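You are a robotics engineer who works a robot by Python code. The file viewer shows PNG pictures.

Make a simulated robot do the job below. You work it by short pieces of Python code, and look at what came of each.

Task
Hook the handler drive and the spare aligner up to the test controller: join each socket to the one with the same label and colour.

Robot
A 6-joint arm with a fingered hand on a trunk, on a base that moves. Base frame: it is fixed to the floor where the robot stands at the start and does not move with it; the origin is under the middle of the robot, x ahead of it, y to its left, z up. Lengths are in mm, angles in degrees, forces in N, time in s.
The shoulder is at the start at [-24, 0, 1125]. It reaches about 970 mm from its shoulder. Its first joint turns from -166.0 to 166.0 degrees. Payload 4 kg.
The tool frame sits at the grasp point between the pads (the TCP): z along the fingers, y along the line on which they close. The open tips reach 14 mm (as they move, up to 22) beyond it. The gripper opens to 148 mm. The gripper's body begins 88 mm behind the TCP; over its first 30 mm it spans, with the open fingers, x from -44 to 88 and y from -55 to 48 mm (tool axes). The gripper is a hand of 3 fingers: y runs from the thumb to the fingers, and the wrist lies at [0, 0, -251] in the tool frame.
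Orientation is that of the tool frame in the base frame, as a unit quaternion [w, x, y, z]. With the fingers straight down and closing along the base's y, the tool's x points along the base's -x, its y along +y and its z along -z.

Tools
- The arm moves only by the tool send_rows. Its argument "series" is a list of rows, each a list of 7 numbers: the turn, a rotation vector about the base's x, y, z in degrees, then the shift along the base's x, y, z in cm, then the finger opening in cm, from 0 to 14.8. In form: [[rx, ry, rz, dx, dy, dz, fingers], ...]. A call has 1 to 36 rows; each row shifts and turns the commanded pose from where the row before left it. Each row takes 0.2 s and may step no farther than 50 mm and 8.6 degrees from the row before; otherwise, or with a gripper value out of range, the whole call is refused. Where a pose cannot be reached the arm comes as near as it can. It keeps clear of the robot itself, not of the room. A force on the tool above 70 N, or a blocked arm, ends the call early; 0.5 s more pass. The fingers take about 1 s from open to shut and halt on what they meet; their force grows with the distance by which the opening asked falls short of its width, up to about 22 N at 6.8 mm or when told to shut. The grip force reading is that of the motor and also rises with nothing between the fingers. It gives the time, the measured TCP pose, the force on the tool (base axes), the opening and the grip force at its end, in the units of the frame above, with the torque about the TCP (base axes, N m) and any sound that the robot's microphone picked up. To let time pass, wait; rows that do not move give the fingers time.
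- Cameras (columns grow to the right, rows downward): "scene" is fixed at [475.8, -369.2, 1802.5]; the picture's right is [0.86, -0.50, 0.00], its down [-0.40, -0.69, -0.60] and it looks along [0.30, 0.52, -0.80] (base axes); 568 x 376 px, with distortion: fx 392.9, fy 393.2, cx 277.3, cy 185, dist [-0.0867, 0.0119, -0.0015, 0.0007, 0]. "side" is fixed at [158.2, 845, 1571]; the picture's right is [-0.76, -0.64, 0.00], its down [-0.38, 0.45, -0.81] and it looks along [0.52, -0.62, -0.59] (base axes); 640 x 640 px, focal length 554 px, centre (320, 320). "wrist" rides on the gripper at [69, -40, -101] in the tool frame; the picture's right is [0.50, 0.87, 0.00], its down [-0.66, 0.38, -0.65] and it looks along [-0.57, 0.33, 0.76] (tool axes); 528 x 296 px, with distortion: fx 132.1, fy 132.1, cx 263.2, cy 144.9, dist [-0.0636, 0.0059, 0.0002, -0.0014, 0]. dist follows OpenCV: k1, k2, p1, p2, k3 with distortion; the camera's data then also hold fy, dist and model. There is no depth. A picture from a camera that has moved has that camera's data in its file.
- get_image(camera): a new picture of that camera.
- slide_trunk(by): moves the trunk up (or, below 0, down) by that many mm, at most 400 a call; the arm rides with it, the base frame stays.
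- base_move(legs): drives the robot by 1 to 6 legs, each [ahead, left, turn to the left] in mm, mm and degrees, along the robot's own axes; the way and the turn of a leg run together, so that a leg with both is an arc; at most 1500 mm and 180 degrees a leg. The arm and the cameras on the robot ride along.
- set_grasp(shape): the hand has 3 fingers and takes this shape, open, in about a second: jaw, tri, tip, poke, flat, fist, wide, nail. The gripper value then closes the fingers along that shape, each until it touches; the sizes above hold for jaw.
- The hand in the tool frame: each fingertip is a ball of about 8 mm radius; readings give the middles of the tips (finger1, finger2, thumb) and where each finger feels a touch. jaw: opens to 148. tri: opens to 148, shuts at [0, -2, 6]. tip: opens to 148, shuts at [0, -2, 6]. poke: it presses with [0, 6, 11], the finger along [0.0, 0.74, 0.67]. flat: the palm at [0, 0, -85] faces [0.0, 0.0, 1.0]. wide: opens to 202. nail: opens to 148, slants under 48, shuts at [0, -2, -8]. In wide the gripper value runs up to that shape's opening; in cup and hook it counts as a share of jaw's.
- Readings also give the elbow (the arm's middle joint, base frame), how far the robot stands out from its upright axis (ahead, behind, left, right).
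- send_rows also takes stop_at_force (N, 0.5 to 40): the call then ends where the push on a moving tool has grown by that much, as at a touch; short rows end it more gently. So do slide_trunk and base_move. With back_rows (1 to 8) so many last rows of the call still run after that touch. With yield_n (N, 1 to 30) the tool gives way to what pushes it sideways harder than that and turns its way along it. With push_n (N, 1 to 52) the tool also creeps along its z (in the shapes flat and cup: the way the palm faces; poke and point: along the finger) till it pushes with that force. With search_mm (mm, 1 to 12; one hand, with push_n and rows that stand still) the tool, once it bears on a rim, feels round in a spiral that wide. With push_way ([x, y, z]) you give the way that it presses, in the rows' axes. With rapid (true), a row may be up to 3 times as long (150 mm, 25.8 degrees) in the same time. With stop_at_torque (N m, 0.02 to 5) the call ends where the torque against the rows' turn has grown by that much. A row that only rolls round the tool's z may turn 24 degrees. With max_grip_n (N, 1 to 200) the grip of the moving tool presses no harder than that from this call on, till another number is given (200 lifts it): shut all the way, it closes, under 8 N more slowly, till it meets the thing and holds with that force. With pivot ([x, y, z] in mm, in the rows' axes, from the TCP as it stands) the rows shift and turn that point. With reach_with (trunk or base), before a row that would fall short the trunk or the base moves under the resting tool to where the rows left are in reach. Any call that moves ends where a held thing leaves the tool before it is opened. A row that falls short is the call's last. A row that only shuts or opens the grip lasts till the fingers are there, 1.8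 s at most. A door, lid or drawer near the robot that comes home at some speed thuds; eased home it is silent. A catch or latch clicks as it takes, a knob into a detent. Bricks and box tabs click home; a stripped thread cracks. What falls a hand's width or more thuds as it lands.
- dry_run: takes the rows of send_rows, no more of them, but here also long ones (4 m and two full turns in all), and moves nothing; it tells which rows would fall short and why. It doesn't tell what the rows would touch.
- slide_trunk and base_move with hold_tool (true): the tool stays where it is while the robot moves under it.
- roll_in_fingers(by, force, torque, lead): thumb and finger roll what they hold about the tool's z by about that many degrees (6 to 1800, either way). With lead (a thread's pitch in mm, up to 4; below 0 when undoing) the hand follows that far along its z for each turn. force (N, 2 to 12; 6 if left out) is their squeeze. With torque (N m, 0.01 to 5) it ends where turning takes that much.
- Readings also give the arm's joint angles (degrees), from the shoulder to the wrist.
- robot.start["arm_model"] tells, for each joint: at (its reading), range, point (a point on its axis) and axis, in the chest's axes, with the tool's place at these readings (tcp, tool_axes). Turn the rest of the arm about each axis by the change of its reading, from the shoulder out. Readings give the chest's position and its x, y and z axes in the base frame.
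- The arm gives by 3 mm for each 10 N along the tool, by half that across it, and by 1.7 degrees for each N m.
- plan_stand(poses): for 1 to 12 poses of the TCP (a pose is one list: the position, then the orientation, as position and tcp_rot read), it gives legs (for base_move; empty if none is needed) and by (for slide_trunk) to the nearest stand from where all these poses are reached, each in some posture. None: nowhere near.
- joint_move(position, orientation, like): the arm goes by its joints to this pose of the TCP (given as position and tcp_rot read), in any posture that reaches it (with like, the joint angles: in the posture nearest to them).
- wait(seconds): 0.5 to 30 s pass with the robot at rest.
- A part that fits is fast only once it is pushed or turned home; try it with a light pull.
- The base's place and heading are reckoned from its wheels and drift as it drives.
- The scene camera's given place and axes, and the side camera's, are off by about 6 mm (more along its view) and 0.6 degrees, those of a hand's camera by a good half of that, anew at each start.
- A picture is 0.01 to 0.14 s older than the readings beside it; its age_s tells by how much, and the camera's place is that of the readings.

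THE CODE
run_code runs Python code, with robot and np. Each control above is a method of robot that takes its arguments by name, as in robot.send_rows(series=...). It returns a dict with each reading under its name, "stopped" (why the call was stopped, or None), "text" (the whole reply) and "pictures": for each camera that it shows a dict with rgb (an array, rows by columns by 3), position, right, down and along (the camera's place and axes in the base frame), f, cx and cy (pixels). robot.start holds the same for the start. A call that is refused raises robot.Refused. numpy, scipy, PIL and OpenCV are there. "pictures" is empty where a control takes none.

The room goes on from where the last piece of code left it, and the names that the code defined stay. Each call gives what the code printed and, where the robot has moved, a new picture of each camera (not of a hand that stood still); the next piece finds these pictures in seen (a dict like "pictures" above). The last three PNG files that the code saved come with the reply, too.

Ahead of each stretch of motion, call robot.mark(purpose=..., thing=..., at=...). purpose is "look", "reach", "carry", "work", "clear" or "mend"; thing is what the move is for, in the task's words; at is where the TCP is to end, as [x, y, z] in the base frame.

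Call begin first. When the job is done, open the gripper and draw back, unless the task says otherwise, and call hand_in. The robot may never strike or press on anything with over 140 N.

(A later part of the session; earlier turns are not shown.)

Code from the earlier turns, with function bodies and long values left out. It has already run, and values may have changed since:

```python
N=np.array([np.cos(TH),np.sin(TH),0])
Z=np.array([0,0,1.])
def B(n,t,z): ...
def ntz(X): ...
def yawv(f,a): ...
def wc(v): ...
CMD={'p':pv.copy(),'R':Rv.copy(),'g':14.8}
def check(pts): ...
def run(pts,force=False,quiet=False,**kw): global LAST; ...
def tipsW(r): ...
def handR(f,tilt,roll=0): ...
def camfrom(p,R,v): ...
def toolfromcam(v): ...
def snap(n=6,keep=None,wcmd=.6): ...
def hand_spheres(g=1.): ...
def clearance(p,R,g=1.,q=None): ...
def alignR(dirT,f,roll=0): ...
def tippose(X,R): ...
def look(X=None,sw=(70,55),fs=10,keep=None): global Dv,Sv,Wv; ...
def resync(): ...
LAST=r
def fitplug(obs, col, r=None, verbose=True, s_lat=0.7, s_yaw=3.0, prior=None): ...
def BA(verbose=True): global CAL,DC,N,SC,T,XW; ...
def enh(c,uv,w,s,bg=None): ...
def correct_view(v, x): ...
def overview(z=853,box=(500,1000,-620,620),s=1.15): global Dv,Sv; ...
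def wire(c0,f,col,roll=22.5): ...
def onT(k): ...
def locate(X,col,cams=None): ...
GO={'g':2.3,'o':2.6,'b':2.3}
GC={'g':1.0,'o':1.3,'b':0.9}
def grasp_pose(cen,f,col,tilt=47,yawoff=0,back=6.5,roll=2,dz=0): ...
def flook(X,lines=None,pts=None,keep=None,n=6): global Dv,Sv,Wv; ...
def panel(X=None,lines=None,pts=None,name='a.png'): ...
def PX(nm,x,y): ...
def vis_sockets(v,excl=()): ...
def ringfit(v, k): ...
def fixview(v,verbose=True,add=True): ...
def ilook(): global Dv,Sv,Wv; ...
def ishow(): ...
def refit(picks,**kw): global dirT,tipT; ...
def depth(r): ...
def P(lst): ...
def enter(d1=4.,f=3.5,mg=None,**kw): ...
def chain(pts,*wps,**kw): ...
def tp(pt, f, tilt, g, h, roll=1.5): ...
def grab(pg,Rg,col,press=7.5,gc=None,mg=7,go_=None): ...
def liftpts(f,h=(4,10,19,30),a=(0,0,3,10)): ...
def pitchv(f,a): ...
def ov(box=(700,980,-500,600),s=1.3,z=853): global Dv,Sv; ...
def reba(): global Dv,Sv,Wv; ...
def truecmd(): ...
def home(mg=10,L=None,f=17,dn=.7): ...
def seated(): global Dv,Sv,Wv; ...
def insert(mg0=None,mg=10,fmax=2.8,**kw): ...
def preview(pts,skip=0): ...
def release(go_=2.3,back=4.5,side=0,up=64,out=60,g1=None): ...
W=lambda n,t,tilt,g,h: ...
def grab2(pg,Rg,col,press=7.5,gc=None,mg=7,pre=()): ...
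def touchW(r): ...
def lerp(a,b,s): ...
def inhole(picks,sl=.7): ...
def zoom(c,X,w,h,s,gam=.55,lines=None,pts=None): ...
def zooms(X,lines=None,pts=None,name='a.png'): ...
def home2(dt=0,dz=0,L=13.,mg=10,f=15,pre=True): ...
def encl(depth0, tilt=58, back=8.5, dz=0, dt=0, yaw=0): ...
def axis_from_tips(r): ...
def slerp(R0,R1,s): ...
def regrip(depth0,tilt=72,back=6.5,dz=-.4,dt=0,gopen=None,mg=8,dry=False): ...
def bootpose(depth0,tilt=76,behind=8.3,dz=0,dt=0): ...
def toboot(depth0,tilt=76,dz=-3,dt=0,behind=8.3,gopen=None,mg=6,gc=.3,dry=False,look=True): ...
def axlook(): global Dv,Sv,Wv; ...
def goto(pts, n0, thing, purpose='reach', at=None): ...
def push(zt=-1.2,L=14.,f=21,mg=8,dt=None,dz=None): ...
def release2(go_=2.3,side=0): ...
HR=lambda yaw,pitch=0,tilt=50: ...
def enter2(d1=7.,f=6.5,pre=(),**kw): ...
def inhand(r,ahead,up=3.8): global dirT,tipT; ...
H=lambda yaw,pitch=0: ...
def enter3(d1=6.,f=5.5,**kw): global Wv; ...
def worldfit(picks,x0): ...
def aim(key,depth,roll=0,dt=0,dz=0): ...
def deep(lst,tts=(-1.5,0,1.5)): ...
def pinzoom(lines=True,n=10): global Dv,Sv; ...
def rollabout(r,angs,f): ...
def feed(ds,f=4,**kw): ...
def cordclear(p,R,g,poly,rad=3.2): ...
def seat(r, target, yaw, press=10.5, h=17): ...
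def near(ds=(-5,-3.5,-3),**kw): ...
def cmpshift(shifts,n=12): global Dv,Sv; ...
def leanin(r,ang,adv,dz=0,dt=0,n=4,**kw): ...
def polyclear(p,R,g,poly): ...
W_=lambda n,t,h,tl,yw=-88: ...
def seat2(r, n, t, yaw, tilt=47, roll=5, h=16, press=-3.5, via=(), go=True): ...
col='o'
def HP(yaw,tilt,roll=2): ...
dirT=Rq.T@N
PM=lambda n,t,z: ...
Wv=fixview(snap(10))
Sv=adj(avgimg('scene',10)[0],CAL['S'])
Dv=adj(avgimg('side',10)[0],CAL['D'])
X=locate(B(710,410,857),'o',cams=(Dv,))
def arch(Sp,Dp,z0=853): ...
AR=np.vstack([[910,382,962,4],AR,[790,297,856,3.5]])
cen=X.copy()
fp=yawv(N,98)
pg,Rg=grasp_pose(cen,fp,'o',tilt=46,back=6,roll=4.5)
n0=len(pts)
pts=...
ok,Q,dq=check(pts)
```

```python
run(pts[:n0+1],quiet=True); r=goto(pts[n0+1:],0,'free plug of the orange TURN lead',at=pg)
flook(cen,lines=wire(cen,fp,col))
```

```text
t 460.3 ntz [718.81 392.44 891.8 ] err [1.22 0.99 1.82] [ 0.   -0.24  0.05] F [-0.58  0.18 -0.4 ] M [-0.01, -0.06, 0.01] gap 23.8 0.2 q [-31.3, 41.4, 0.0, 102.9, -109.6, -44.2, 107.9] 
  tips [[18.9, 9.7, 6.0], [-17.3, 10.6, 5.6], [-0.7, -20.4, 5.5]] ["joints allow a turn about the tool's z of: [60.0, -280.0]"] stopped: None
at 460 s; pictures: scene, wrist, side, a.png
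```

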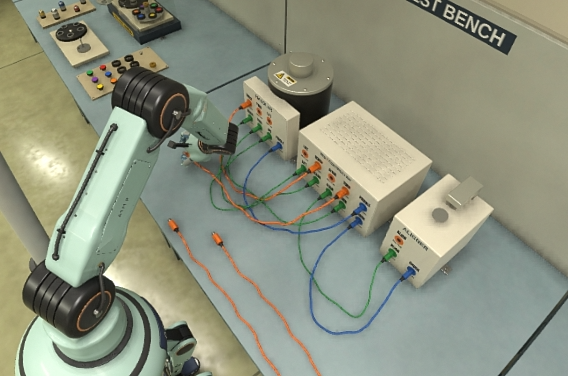

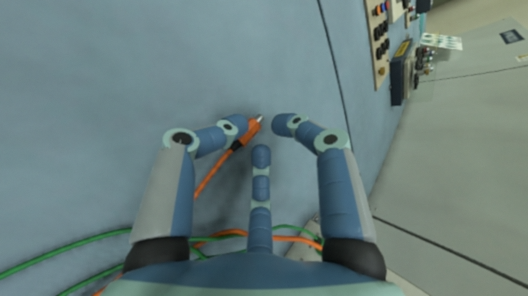

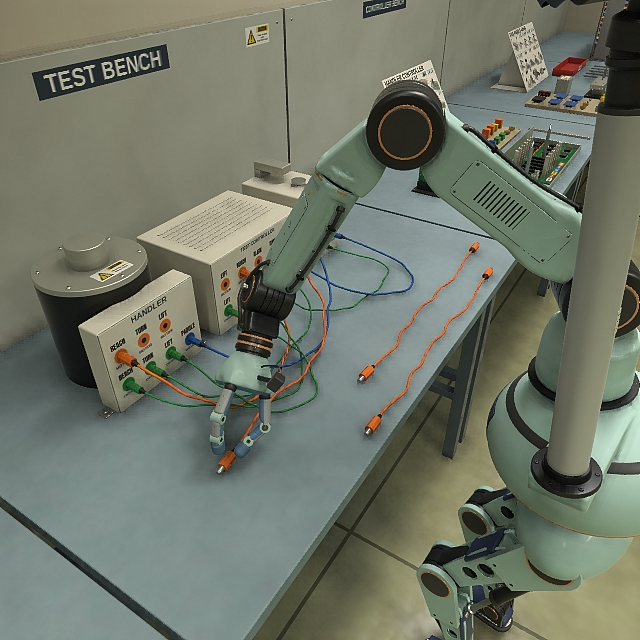

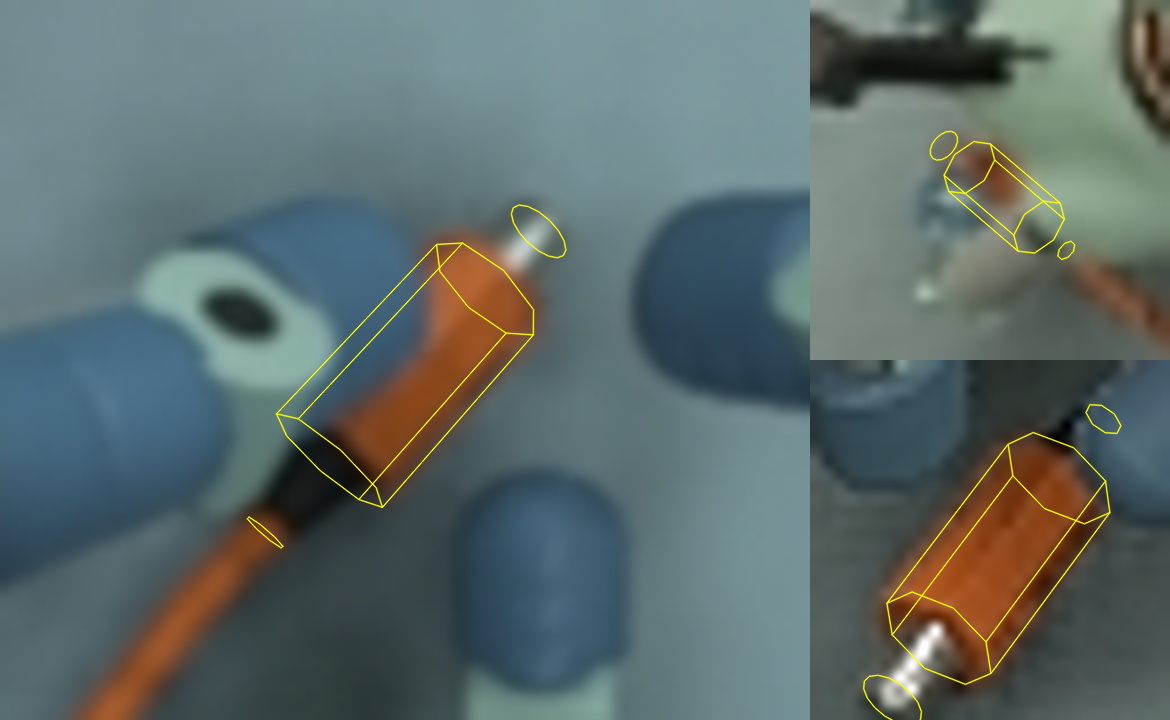

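```python
cen=cen+fp*1.3+N*.2
pg,Rg=grasp_pose(cen,fp,'o',tilt=46,back=6,roll=4.5)
r=grab(pg,Rg,col,press=10); X_=ntz(tipsW(r)); print('top-pinch',X_[0,2]-X_[1:,2].mean()); flook(cen,lines=wire(cen,fp,col))
```

```text
t 462.2 ntz [716.94 393.6  866.6 ] err [-0.66  0.85  5.62] [0.35 0.   0.04] F [-3.15 -0.19 14.7 ] M [0.11, 0.09, 0.0] gap 18.6 7.0 q [-31.1, 44.7, 0.0, 102.0, -107.0, -43.8, 104.5] 
  tips [[10.8, 6.9, 4.6], [-10.8, 9.9, 5.1], [0.3, -15.3, 5.3]] ['touch: [[7.9, 8.1, 13.3], [-11.0, 4.8, 6.3], [-3.4, -12.1, 8.9]]', "joints allow a turn about the tool's z of: [60.0, -270.0]"] stopped: None
tips [716.27 405.79 872.62 730.14 396.12 858.84 703.21 390.37 858.65] pinch dist 27.5
top-pinch 13.879608449273633
at 462 s; pictures: scene, wrist, side, a.png
```

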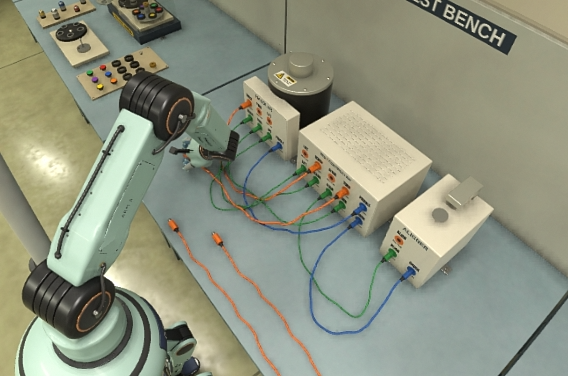

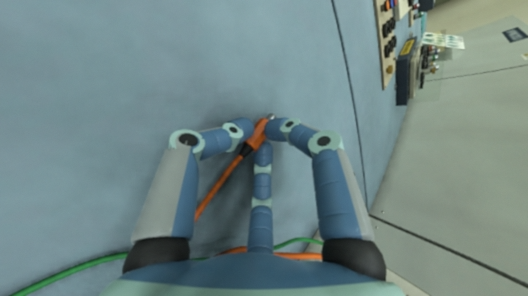

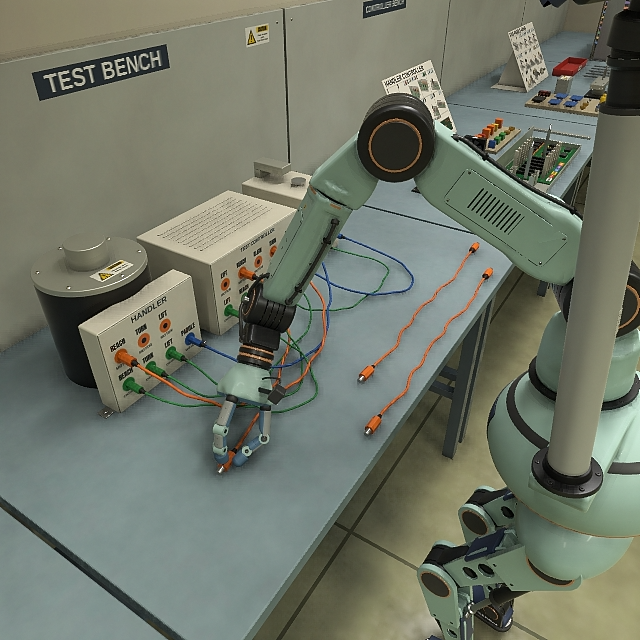

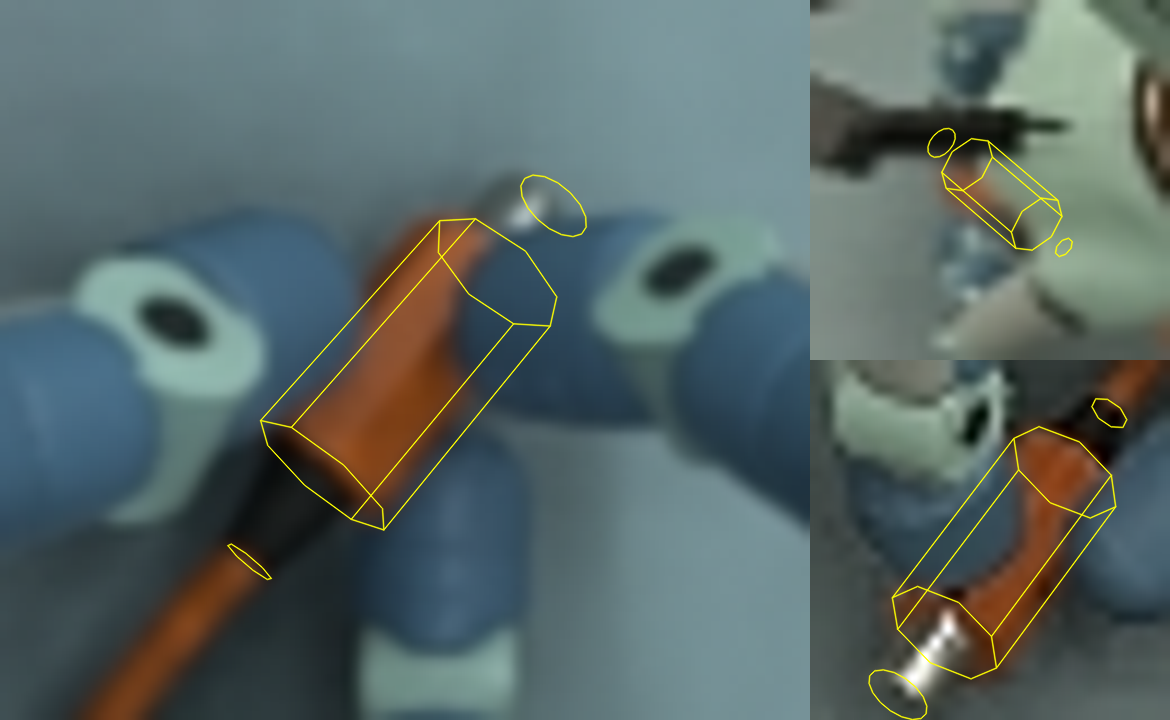

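```python
key='H_TURN_o'; inhand(r,32,up=.8); g=CMD['g']
Rt=alignR(dirT,N); pt=tippose(XW[key]-N*13,Rt)
pts=liftpts(fp,h=(6,14,25),a=(0,0,0))
def RR(yaw,tilt=46,roll=3): return handR(yawv(N,yaw),tilt,roll)
pts=chain(pts,(B(735,385,930),RR(80,48),g),(B(790,355,980),RR(45,54),g),(B(855,333,990),RR(12,50),g),(pt-N*16+Z*6,Rt,g),(pt,Rt,g),step=28,astep=6.5)
preview(pts); ok,Q,dq=check(pts); print(Q.round(0)); print([polyclear(*p_,AR) for p_ in pts])
for tl in (76,):
    pe,Re=bootpose(5,76,9,-2.3,.3); print(polyclear(pe,Re,2.4,AR),polyclear(pe+N*12,Re,.5,AR))
```

```text
rows 23 ok True dq 16 qmin [ -45.   26.   95. -109.  -44.   -8.] qmax [-31.  45. 123.  91. -24. 108.] box (18.8, 'H', 6) end ((18.8, 'H', 6), (102.1, 9)) table (-2.5, 9)
[[ -31.   45.  102. -108.  -44.  105.]
 [ -31.   44.  102. -108.  -44.  106.]
 [ -32.   42.  102. -109.  -44.  108.]
 [ -31.   41.  103. -107.  -43.  107.]
 [ -32.   39.  107. -101.  -41.  106.]
 [ -32.   36.  110.  -95.  -38.  104.]
 [ -32.   34.  113.  -87.  -36.  101.]
 [ -32.   32.  115.  -79.  -34.   97.]
 [ -33.   30.  118.  -70.  -32.   93.]
 [ -33.   29.  119.  -60.  -31.   89.]
 [ -34.   28.  121.  -50.  -30.   84.]
 [ -35.   27.  122.  -40.  -29.   79.]
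 [ -36.   26.  123.  -29.  -29.   73.]
 [ -38.   26.  123.  -17.  -28.   68.]
 [ -39.   26.  122.   -5.  -26.   61.]
 [ -41.   26.  120.    8.  -24.   53.]
 [ -42.   27.  118.   23.  -24.   44.]
 [ -43.   27.  115.   38.  -24.   33.]
 [ -44.   28.  112.   53.  -25.   23.]
 [ -45.   31.  107.   69.  -26.   11.]
 [ -45.   34.  102.   83.  -29.   -0.]
 [ -45.   36.   97.   90.  -30.   -7.]
 [ -45.   37.   95.   91.  -30.   -8.]]
[(32.6, 12), (35.5, 12), (40.1, 11), (39.3, 11), (39.7, 11), (43.9, 11), (49.8, 11), (54.2, 11), (55.1, 10), (54.1, 10), (54.9, 10), (54.0, 9), (53.3, 9), (51.3, 9), (48.6, 9), (47.6, 9), (43.8, 13), (40.7, 13), (38.0, 13), (32.6, 13), (23.9, 14), (15.0, 14), (12.9, 14)]
(-4.2, 15) (-9.0, 15)
at 462 s; pictures: none, as the robot has not moved
```

```python
r=goto(pts,0,'orange plug to handler TURN','carry'); X_=ntz(tipsW(r)); print('top-pinch',X_[0,2]-X_[1:,2].mean()); ilook()
```

```text
t 467.3 ntz [906.8  332.01 971.2 ] err [-0.87  1.41  0.49] [-0.26 -0.2  -0.13] F [-0.28  0.14  0.1 ] M [0.04, -0.01, 0.04] gap 17.3 3.5 q [-44.8, 36.8, 0.0, 95.6, 91.6, -30.3, -7.9] 
  tips [[9.4, 5.8, 4.1], [-13.1, 9.2, 6.0], [0.0, -16.0, 5.8]] ['touch: [-, [-10.6, 3.7, 6.1], [-3.8, -11.1, 5.7]]', "joints allow a turn about the tool's z of: [180.0, -160.0]"] stopped: None
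top-pinch 14.528231498648893
Traceback (most recent call last):
  File "code281", line 1, in <module>
    r=goto(pts,0,'orange plug to handler TURN','carry'); X_=ntz(tipsW(r)); print('top-pinch',X_[0,2]-X_[1:,2].mean()); ilook()
                                                                                                                       ~~~~~^^
  File "code52", line 60, in ilook
    Wv=fixview(snap(8)); Sv=adj(avgimg('scene',2)[0],CAL['S']); Dv=adj(avgimg('side',2)[0],CAL['D']); ishow()
  File "code52", line 49, in fixview
    f=ringfit(v,k)
  File "code52", line 39, in ringfit
    s=least_squares(lambda x:np.r_[(Dd@x[:2]+x[2]-E)/.25,(x[2]-RR)/.25],[0,0,RR],loss='cauchy'); off+=s.x[:2]
TypeError: float() argument must be a string or a real number, not 'function'
at 467 s; pictures: scene, wrist, side
```

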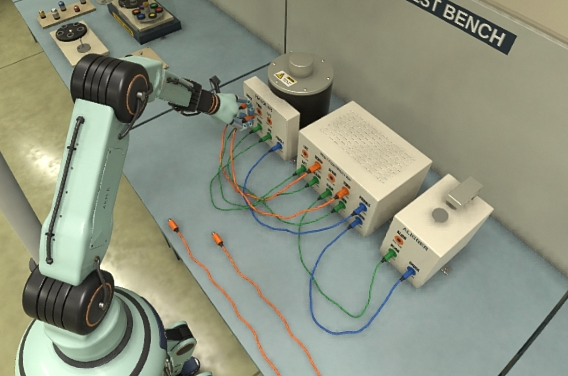

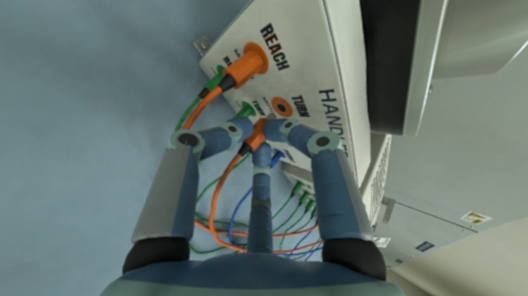

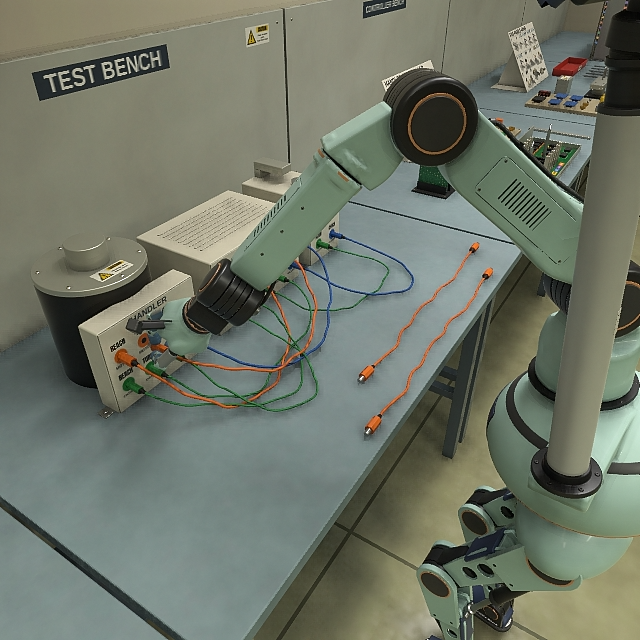

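```python
HRr=RR
RR=13.4; ilook()
```

```text
H_TURN_o [1.02 1.07] 13.6 35; 
 true-cmd [-0.84 -0.31  0.37] rot [-0.03 -0.01  0.  ] rms 0.21
tip-socket [-13.83  -0.43   0.39] dir [ 1. -0.  0.]
at 467 s; pictures: a.png, b.png
```

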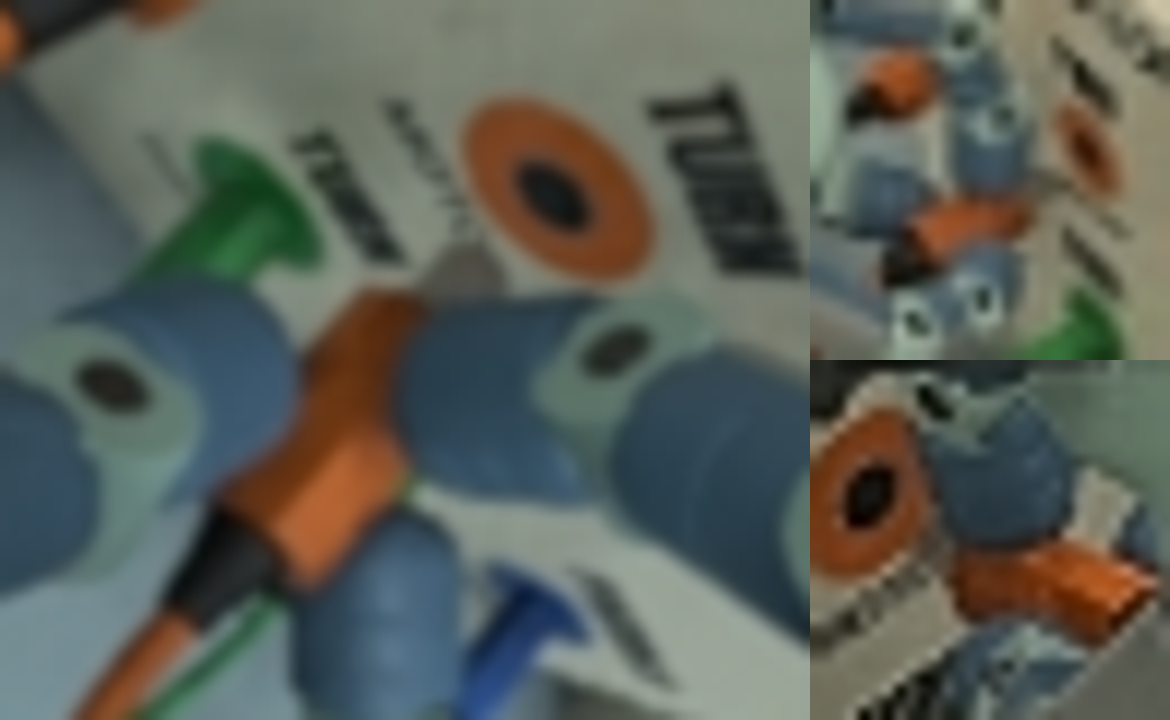

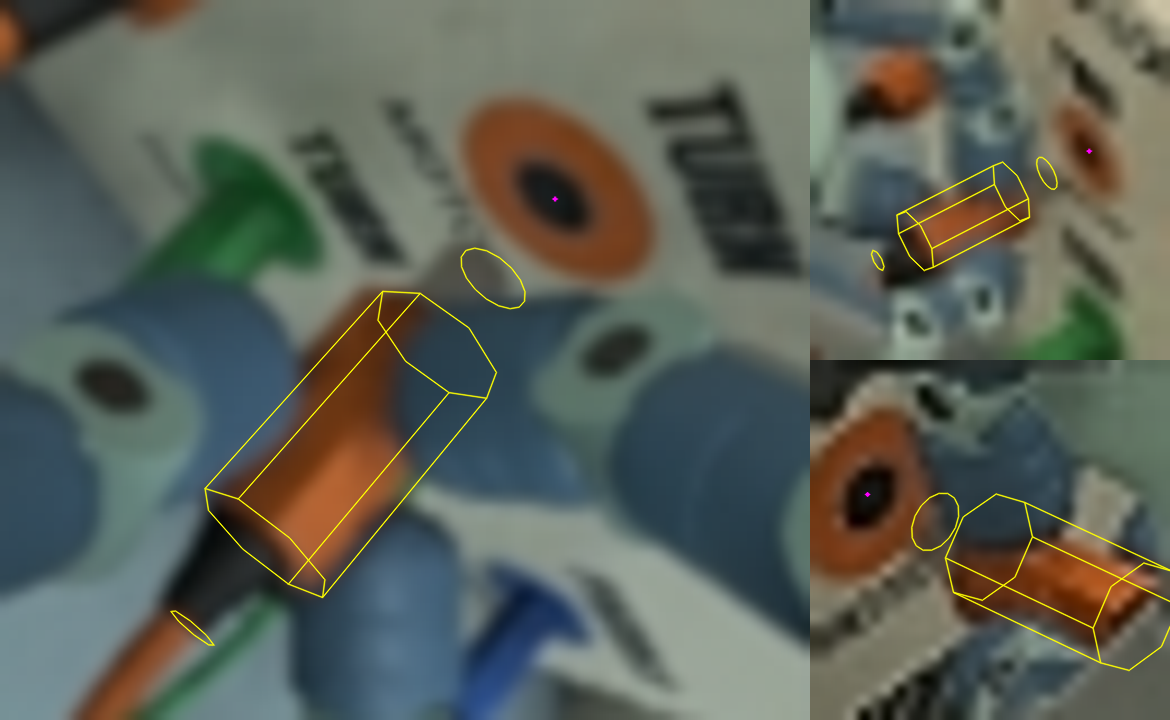

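```python
refit(P([('W',52.7,183,620,.3),('W',41.2,257,540,.4),('W',0,474,273,.3),('S',52.7,884,279,.4),('S',0,1050,184,.6),('D',0,941,541,.7)])); ishow()
```

```text
tip [11.71  7.03 31.71] tilt 45.3 yaw -1.6 pinch behind tip 33.1 lat -0.8 up 3.2 res [ 0.4  0.3 -1.1 -0.6  0.1  0.1 -0.1 -1.1 -0.2 -0.3 -0.6 -0.2 -1.2  0.7 -0.2] 
 world tip [939.13 329.92 958.89] dir [1.   0.03 0.01]
tip-socket [-13.18  -0.33  -3.17]
tip-socket [-13.18  -0.33  -3.17] dir [1.   0.03 0.01]
at 467 s; pictures: a.png, b.png
```

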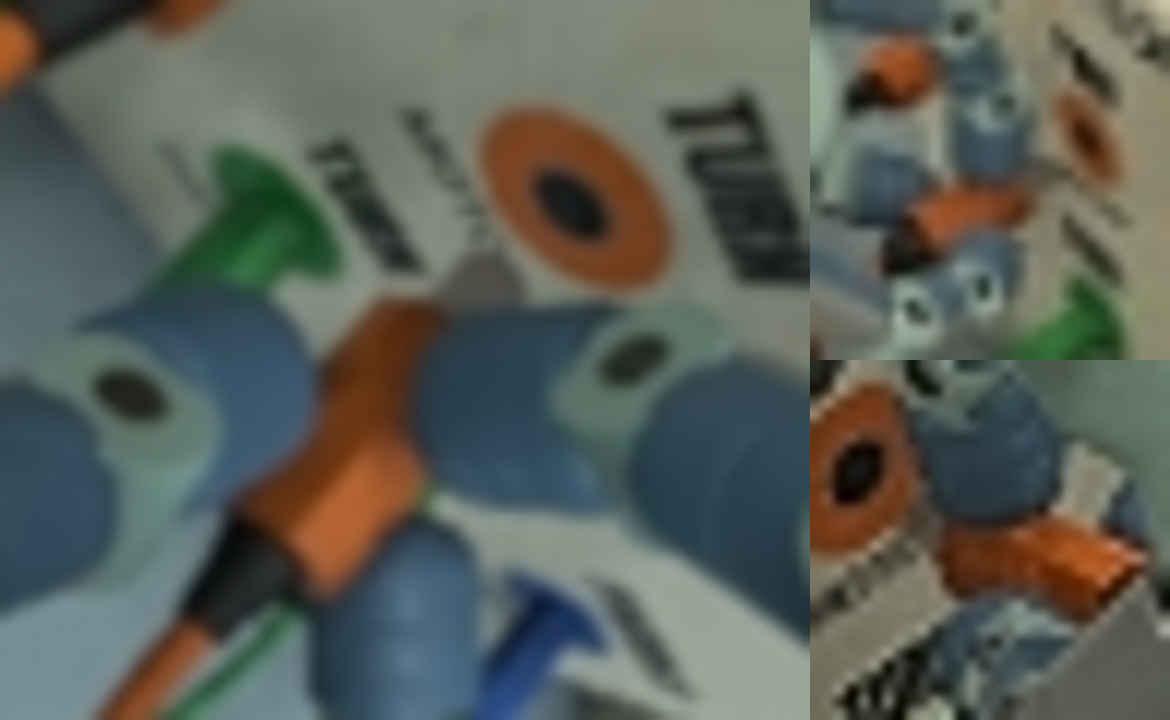

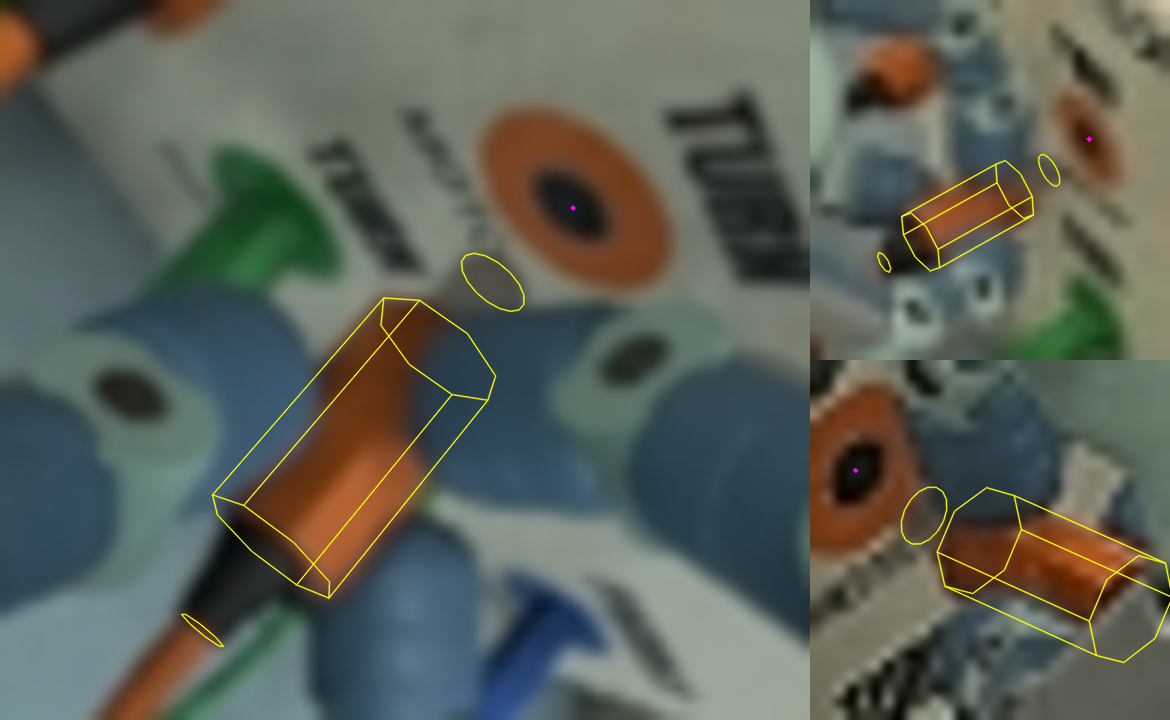

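```python
r=near((-7,-3.4),dz=-.3)
```

```text
t 468.2 ntz [917.26 333.35 976.7 ] err [0.47 1.96 2.34] [ 0.3  -0.07  0.04] F [ 0.06 -0.31 -0.4 ] M [0.03, 0.0, 0.02] gap 17.3 2.9 q [-44.4, 37.6, 0.0, 92.6, 96.7, -30.5, -12.3] 
  tips [[9.4, 5.8, 4.1], [-13.1, 9.2, 6.0], [0.0, -16.0, 5.8]] ['touch: [-, [-11.3, 3.6, 5.1], [-3.7, -10.7, 6.2]]', "joints allow a turn about the tool's z of: [180.0, -160.0]"] stopped: None
H_TURN_o [-0.61  0.14] 14.0 24; 
 true-cmd [0.11 0.08 0.46] rot [ 0.01 -0.01 -0.  ] rms 0.21
tip-socket [-3.27  0.15  0.2 ] dir [1. 0. 0.]
at 468 s; pictures: scene, wrist, side, b.png, a.png
```

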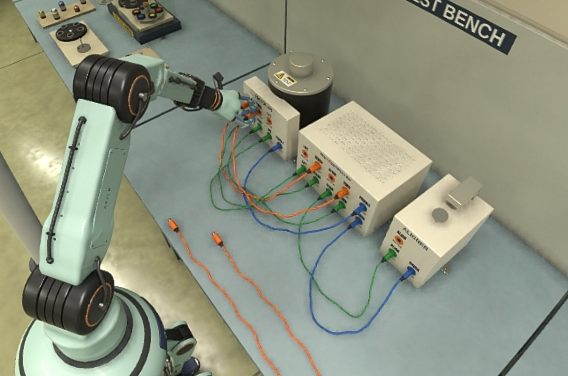

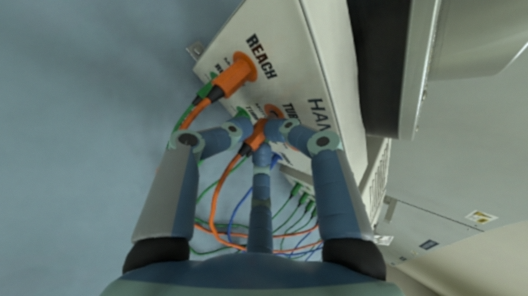

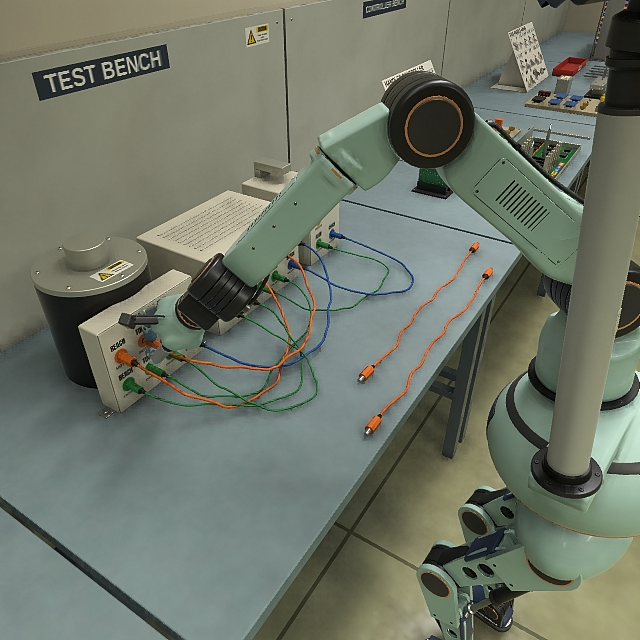

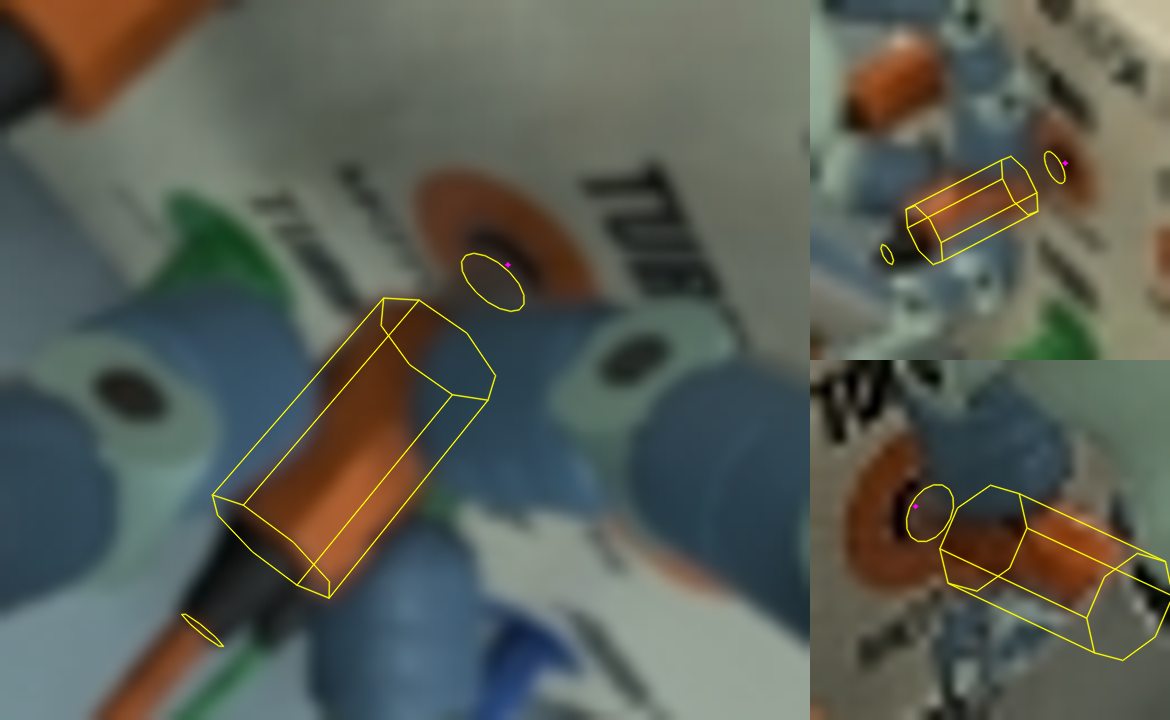

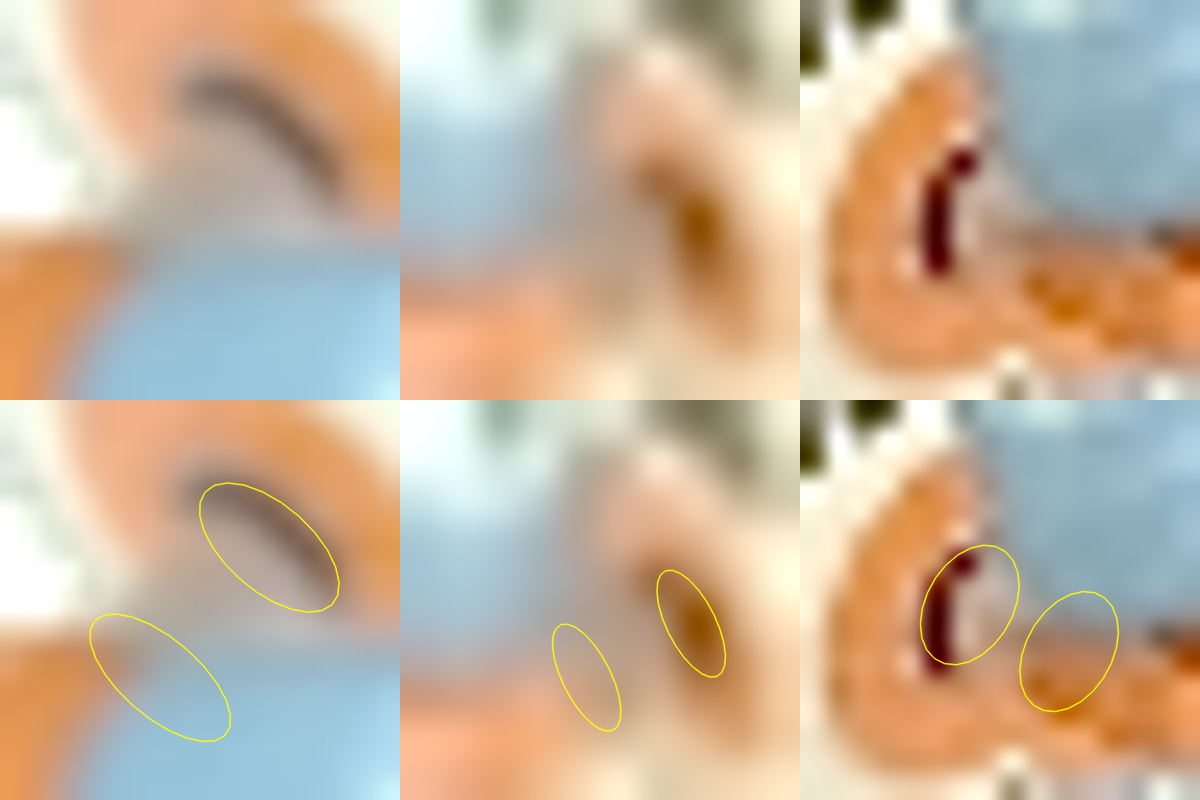

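```python
r=feed((-2.4,-.8,.8,2.4,4,5.4,6.8,7.8,7.8),f=6,dz=-.7)
print(ntz(Wv['p']+np.array(LAST['fingertips'])@Wv['R'].T-XW[key]))
```

```text
t 470.3 ntz [927.09 332.15 975.5 ] err [-0.9   0.75  1.54] [ 0.35 -0.08 -0.06] F [-2.21 -0.72  1.2 ] M [-0.04, -0.03, -0.01] gap 17.3 6.8 q [-43.7, 38.7, 0.0, 90.6, 98.1, -30.1, -14.3] 
  tips [[9.1, 5.5, 3.4], [-13.1, 9.2, 6.0], [0.1, -16.0, 5.0]] ['touch: [[7.3, 3.9, 11.7], [-10.6, 4.1, 6.4], [-2.4, -10.7, 6.0]]', "joints allow a turn about the tool's z of: [180.0, -150.0]"] stopped: None

 true-cmd [ 0.   -0.21  0.28] rot [0. 0. 0.] rms None
hand says [ 7.84 -0.17 -0.34]
[[-14.45   0.43  17.37]
 [-25.18 -13.54   3.12]
 [-25.92  14.92   3.08]]
at 470 s; pictures: scene, wrist, side, a.png
```

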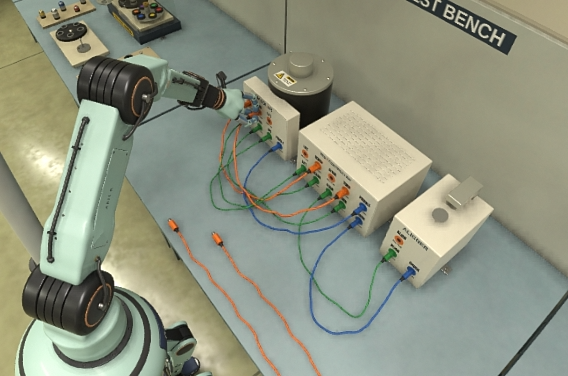

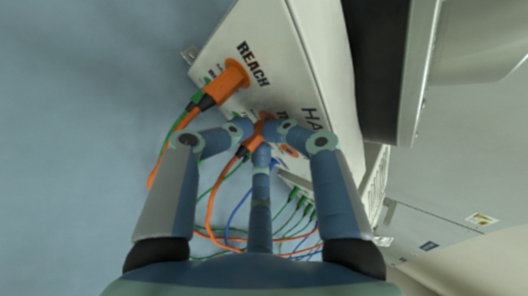

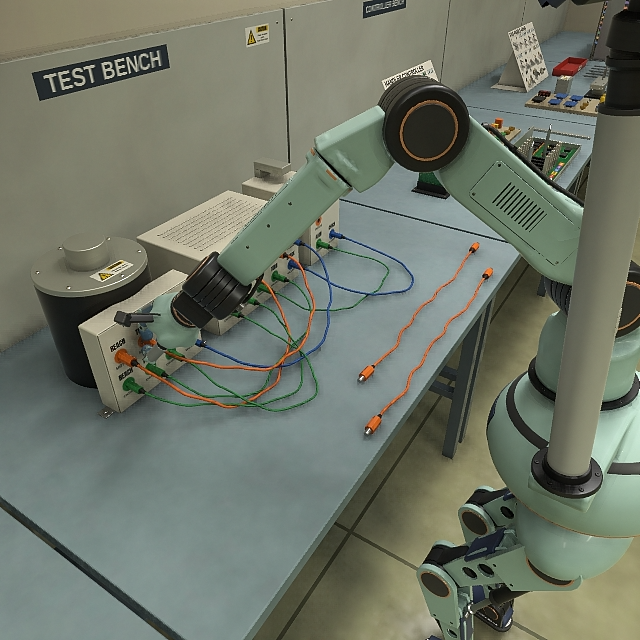

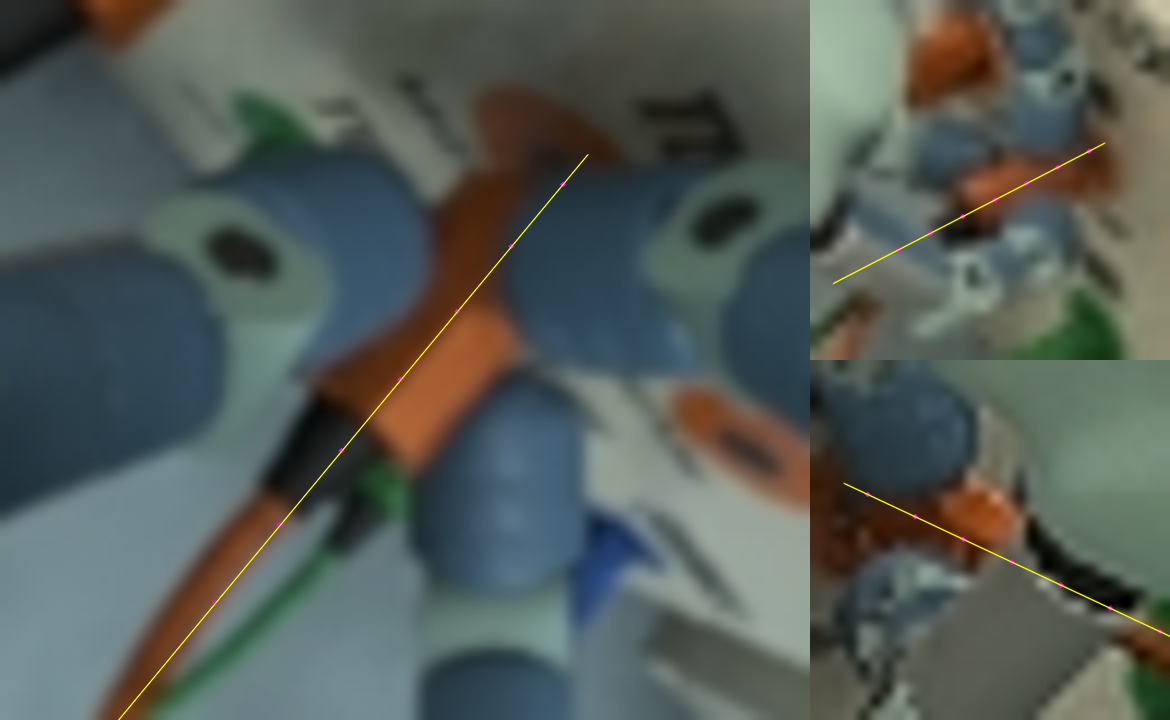

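```python
deep([('W',52.7,280,502,.3),('W',41.2,353,423,.5)])
for tl in (62,66,70,73,76):
    pe,Re=bootpose(5,tl,9,-2.3,.3); print(tl,polyclear(pe,Re,2.4,AR),polyclear(pe,Re,.5,AR),polyclear(pe+N*12+Z*2.5,Re,.5,AR))
C_,rd_=hand_spheres(.5); print(C_[13:17],rd_[13:17])
```

```text
rear t -1.5 depth 4.8 rear z -5.0 [ 0.2  0.1 -0.4 -0.3]
rear t 0 depth 4.7 rear z -2.5 [ 0.1  0.2 -0.2 -0.5]
rear t 1.5 depth 4.4 rear z -0.0 [-0.   0.3 -0.  -0.7]
62 (3.4, 14) (6.8, 15) (3.6, 15)
66 (3.0, 15) (4.0, 15) (0.6, 15)
70 (0.2, 15) (1.2, 15) (-2.4, 15)
73 (-2.0, 15) (-1.1, 15) (-4.6, 15)
76 (-4.2, 15) (-3.3, 15) (-7.0, 15)
[[  0.   -9.    8. ]
 [  0.  -25.5  -9. ]
 [  0.  -47.2 -39. ]
 [  0.  -44.  -65. ]] [ 9.  10.5 12.  12. ]
at 470 s; pictures: none, as the robot has not moved
```

```python
r=toboot(4.7,tilt=75,dz=-2.3,dt=.3,behind=9,mg=5.5,gc=.5)
```

```text
shift [-24.44  -0.63 -12.24]
True 21.950514453961574 [-48.  46. 105.  47. -62.  39.] ((27.7, 'H', 5), (87.4, 11))
t 473.0 ntz [905.71 331.45 962.3 ] err [2.17 0.9  0.3 ] [-0.1   0.12  0.16] F [0.66 0.42 1.  ] M [0.01, 0.03, 0.03] gap 11.9 4.7 q [-47.8, 46.3, 0.0, 105.1, 47.2, -61.5, 38.1] 
  tips [[10.7, 6.3, 5.2], [-11.6, 6.2, 5.0], [0.5, -11.1, 4.9]] ['mean force: [0.45, 0.09, 0.81]', 'touch: [[6.3, 3.3, 8.3], [-5.8, 1.8, 5.0], [-2.5, -5.7, 5.8]]', "joints allow a turn about the tool's z of: [130.0, -210.0]"] stopped: None
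[[915.6, 331.8, 967.0], [909.5, 327.0, 957.0], [910.0, 335.1, 955.9]]

 true-cmd [-0.03 -0.32 -0.37] rot [-0.04 -0.02 -0.  ] rms 0.41
tips [[-40.5, -0.1, 10.2], [-45.8, -11.2, -8.4], [-45.4, 9.8, -6.6]] circumcentre t,z [-1.2 -1.8] radius 12.0
at 473 s; pictures: scene, wrist, side, a.png
```

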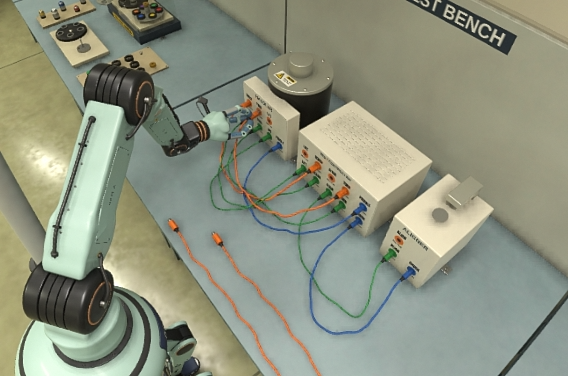

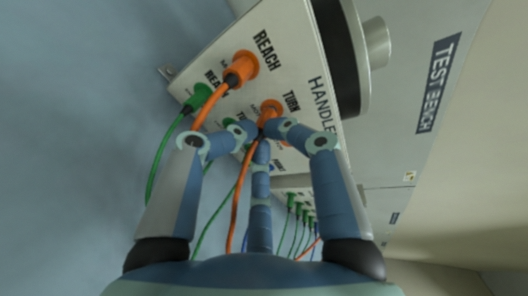

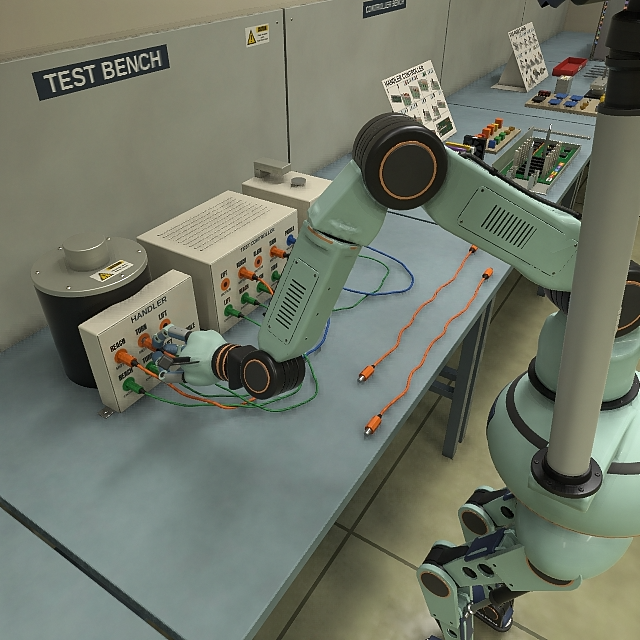

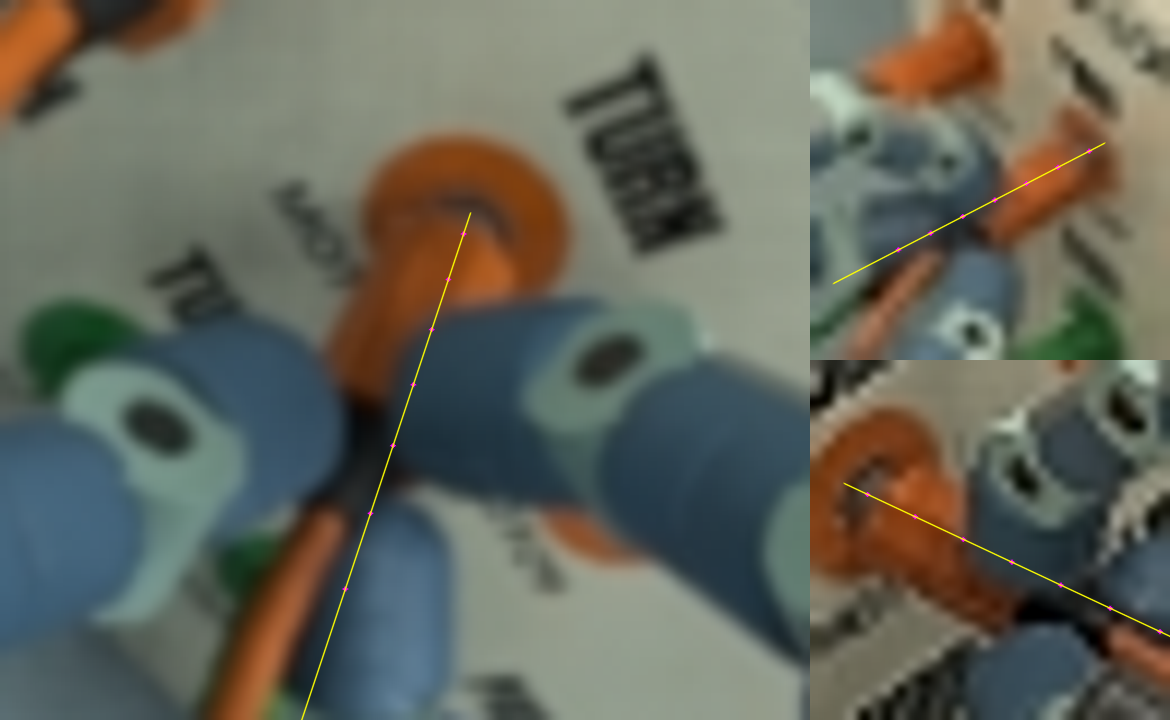

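```python
r=push(dt=.9,dz=4.3,L=17,f=25)
```

```text
correct 0.9 4.3
t 475.9 ntz [907.69 333.41 966.3 ] err [-12.86   1.96   0.  ] [-0.24  0.56 -0.03] F [-8.23 -0.42  2.7 ] M [0.01, 0.05, -0.06] gap 11.0 8.4 q [-47.7, 45.9, 0.0, 104.2, 48.1, -60.3, 36.8] 
  tips [[8.4, 3.9, 4.5], [-12.8, 4.5, 5.6], [0.5, -11.1, 4.9]] ['touch: [[5.2, 2.3, 9.3], [-9.6, 3.7, 8.9], [-1.6, -6.2, 5.6]]', "joints allow a turn about the tool's z of: [130.0, -210.0]", "stopped in row 10: the force on the tool changed by as much as was asked; the commanded pose now lies on the row's line, as far along as the tool got"] stopped: stopped in row 10: the force on the tool changed by as much as was asked; the commanded pose now lies on the row's line, as far along as the tool got
depth [-10.41   2.92   8.88] tips [[-37.8, 4.0, 11.9], [-41.6, -7.2, -5.7], [-41.3, 13.0, -2.0]]

 true-cmd [-0.77 -0.28 -0.79] rot [-0.05 -0.03 -0.01] rms 0.53
tips [[-38.6, 1.8, 11.2], [-42.3, -9.4, -6.5], [-42.0, 10.8, -2.8]] circumcentre t,z [-0.2  0. ] radius 11.3
at 476 s; pictures: scene, wrist, side, a.png
```

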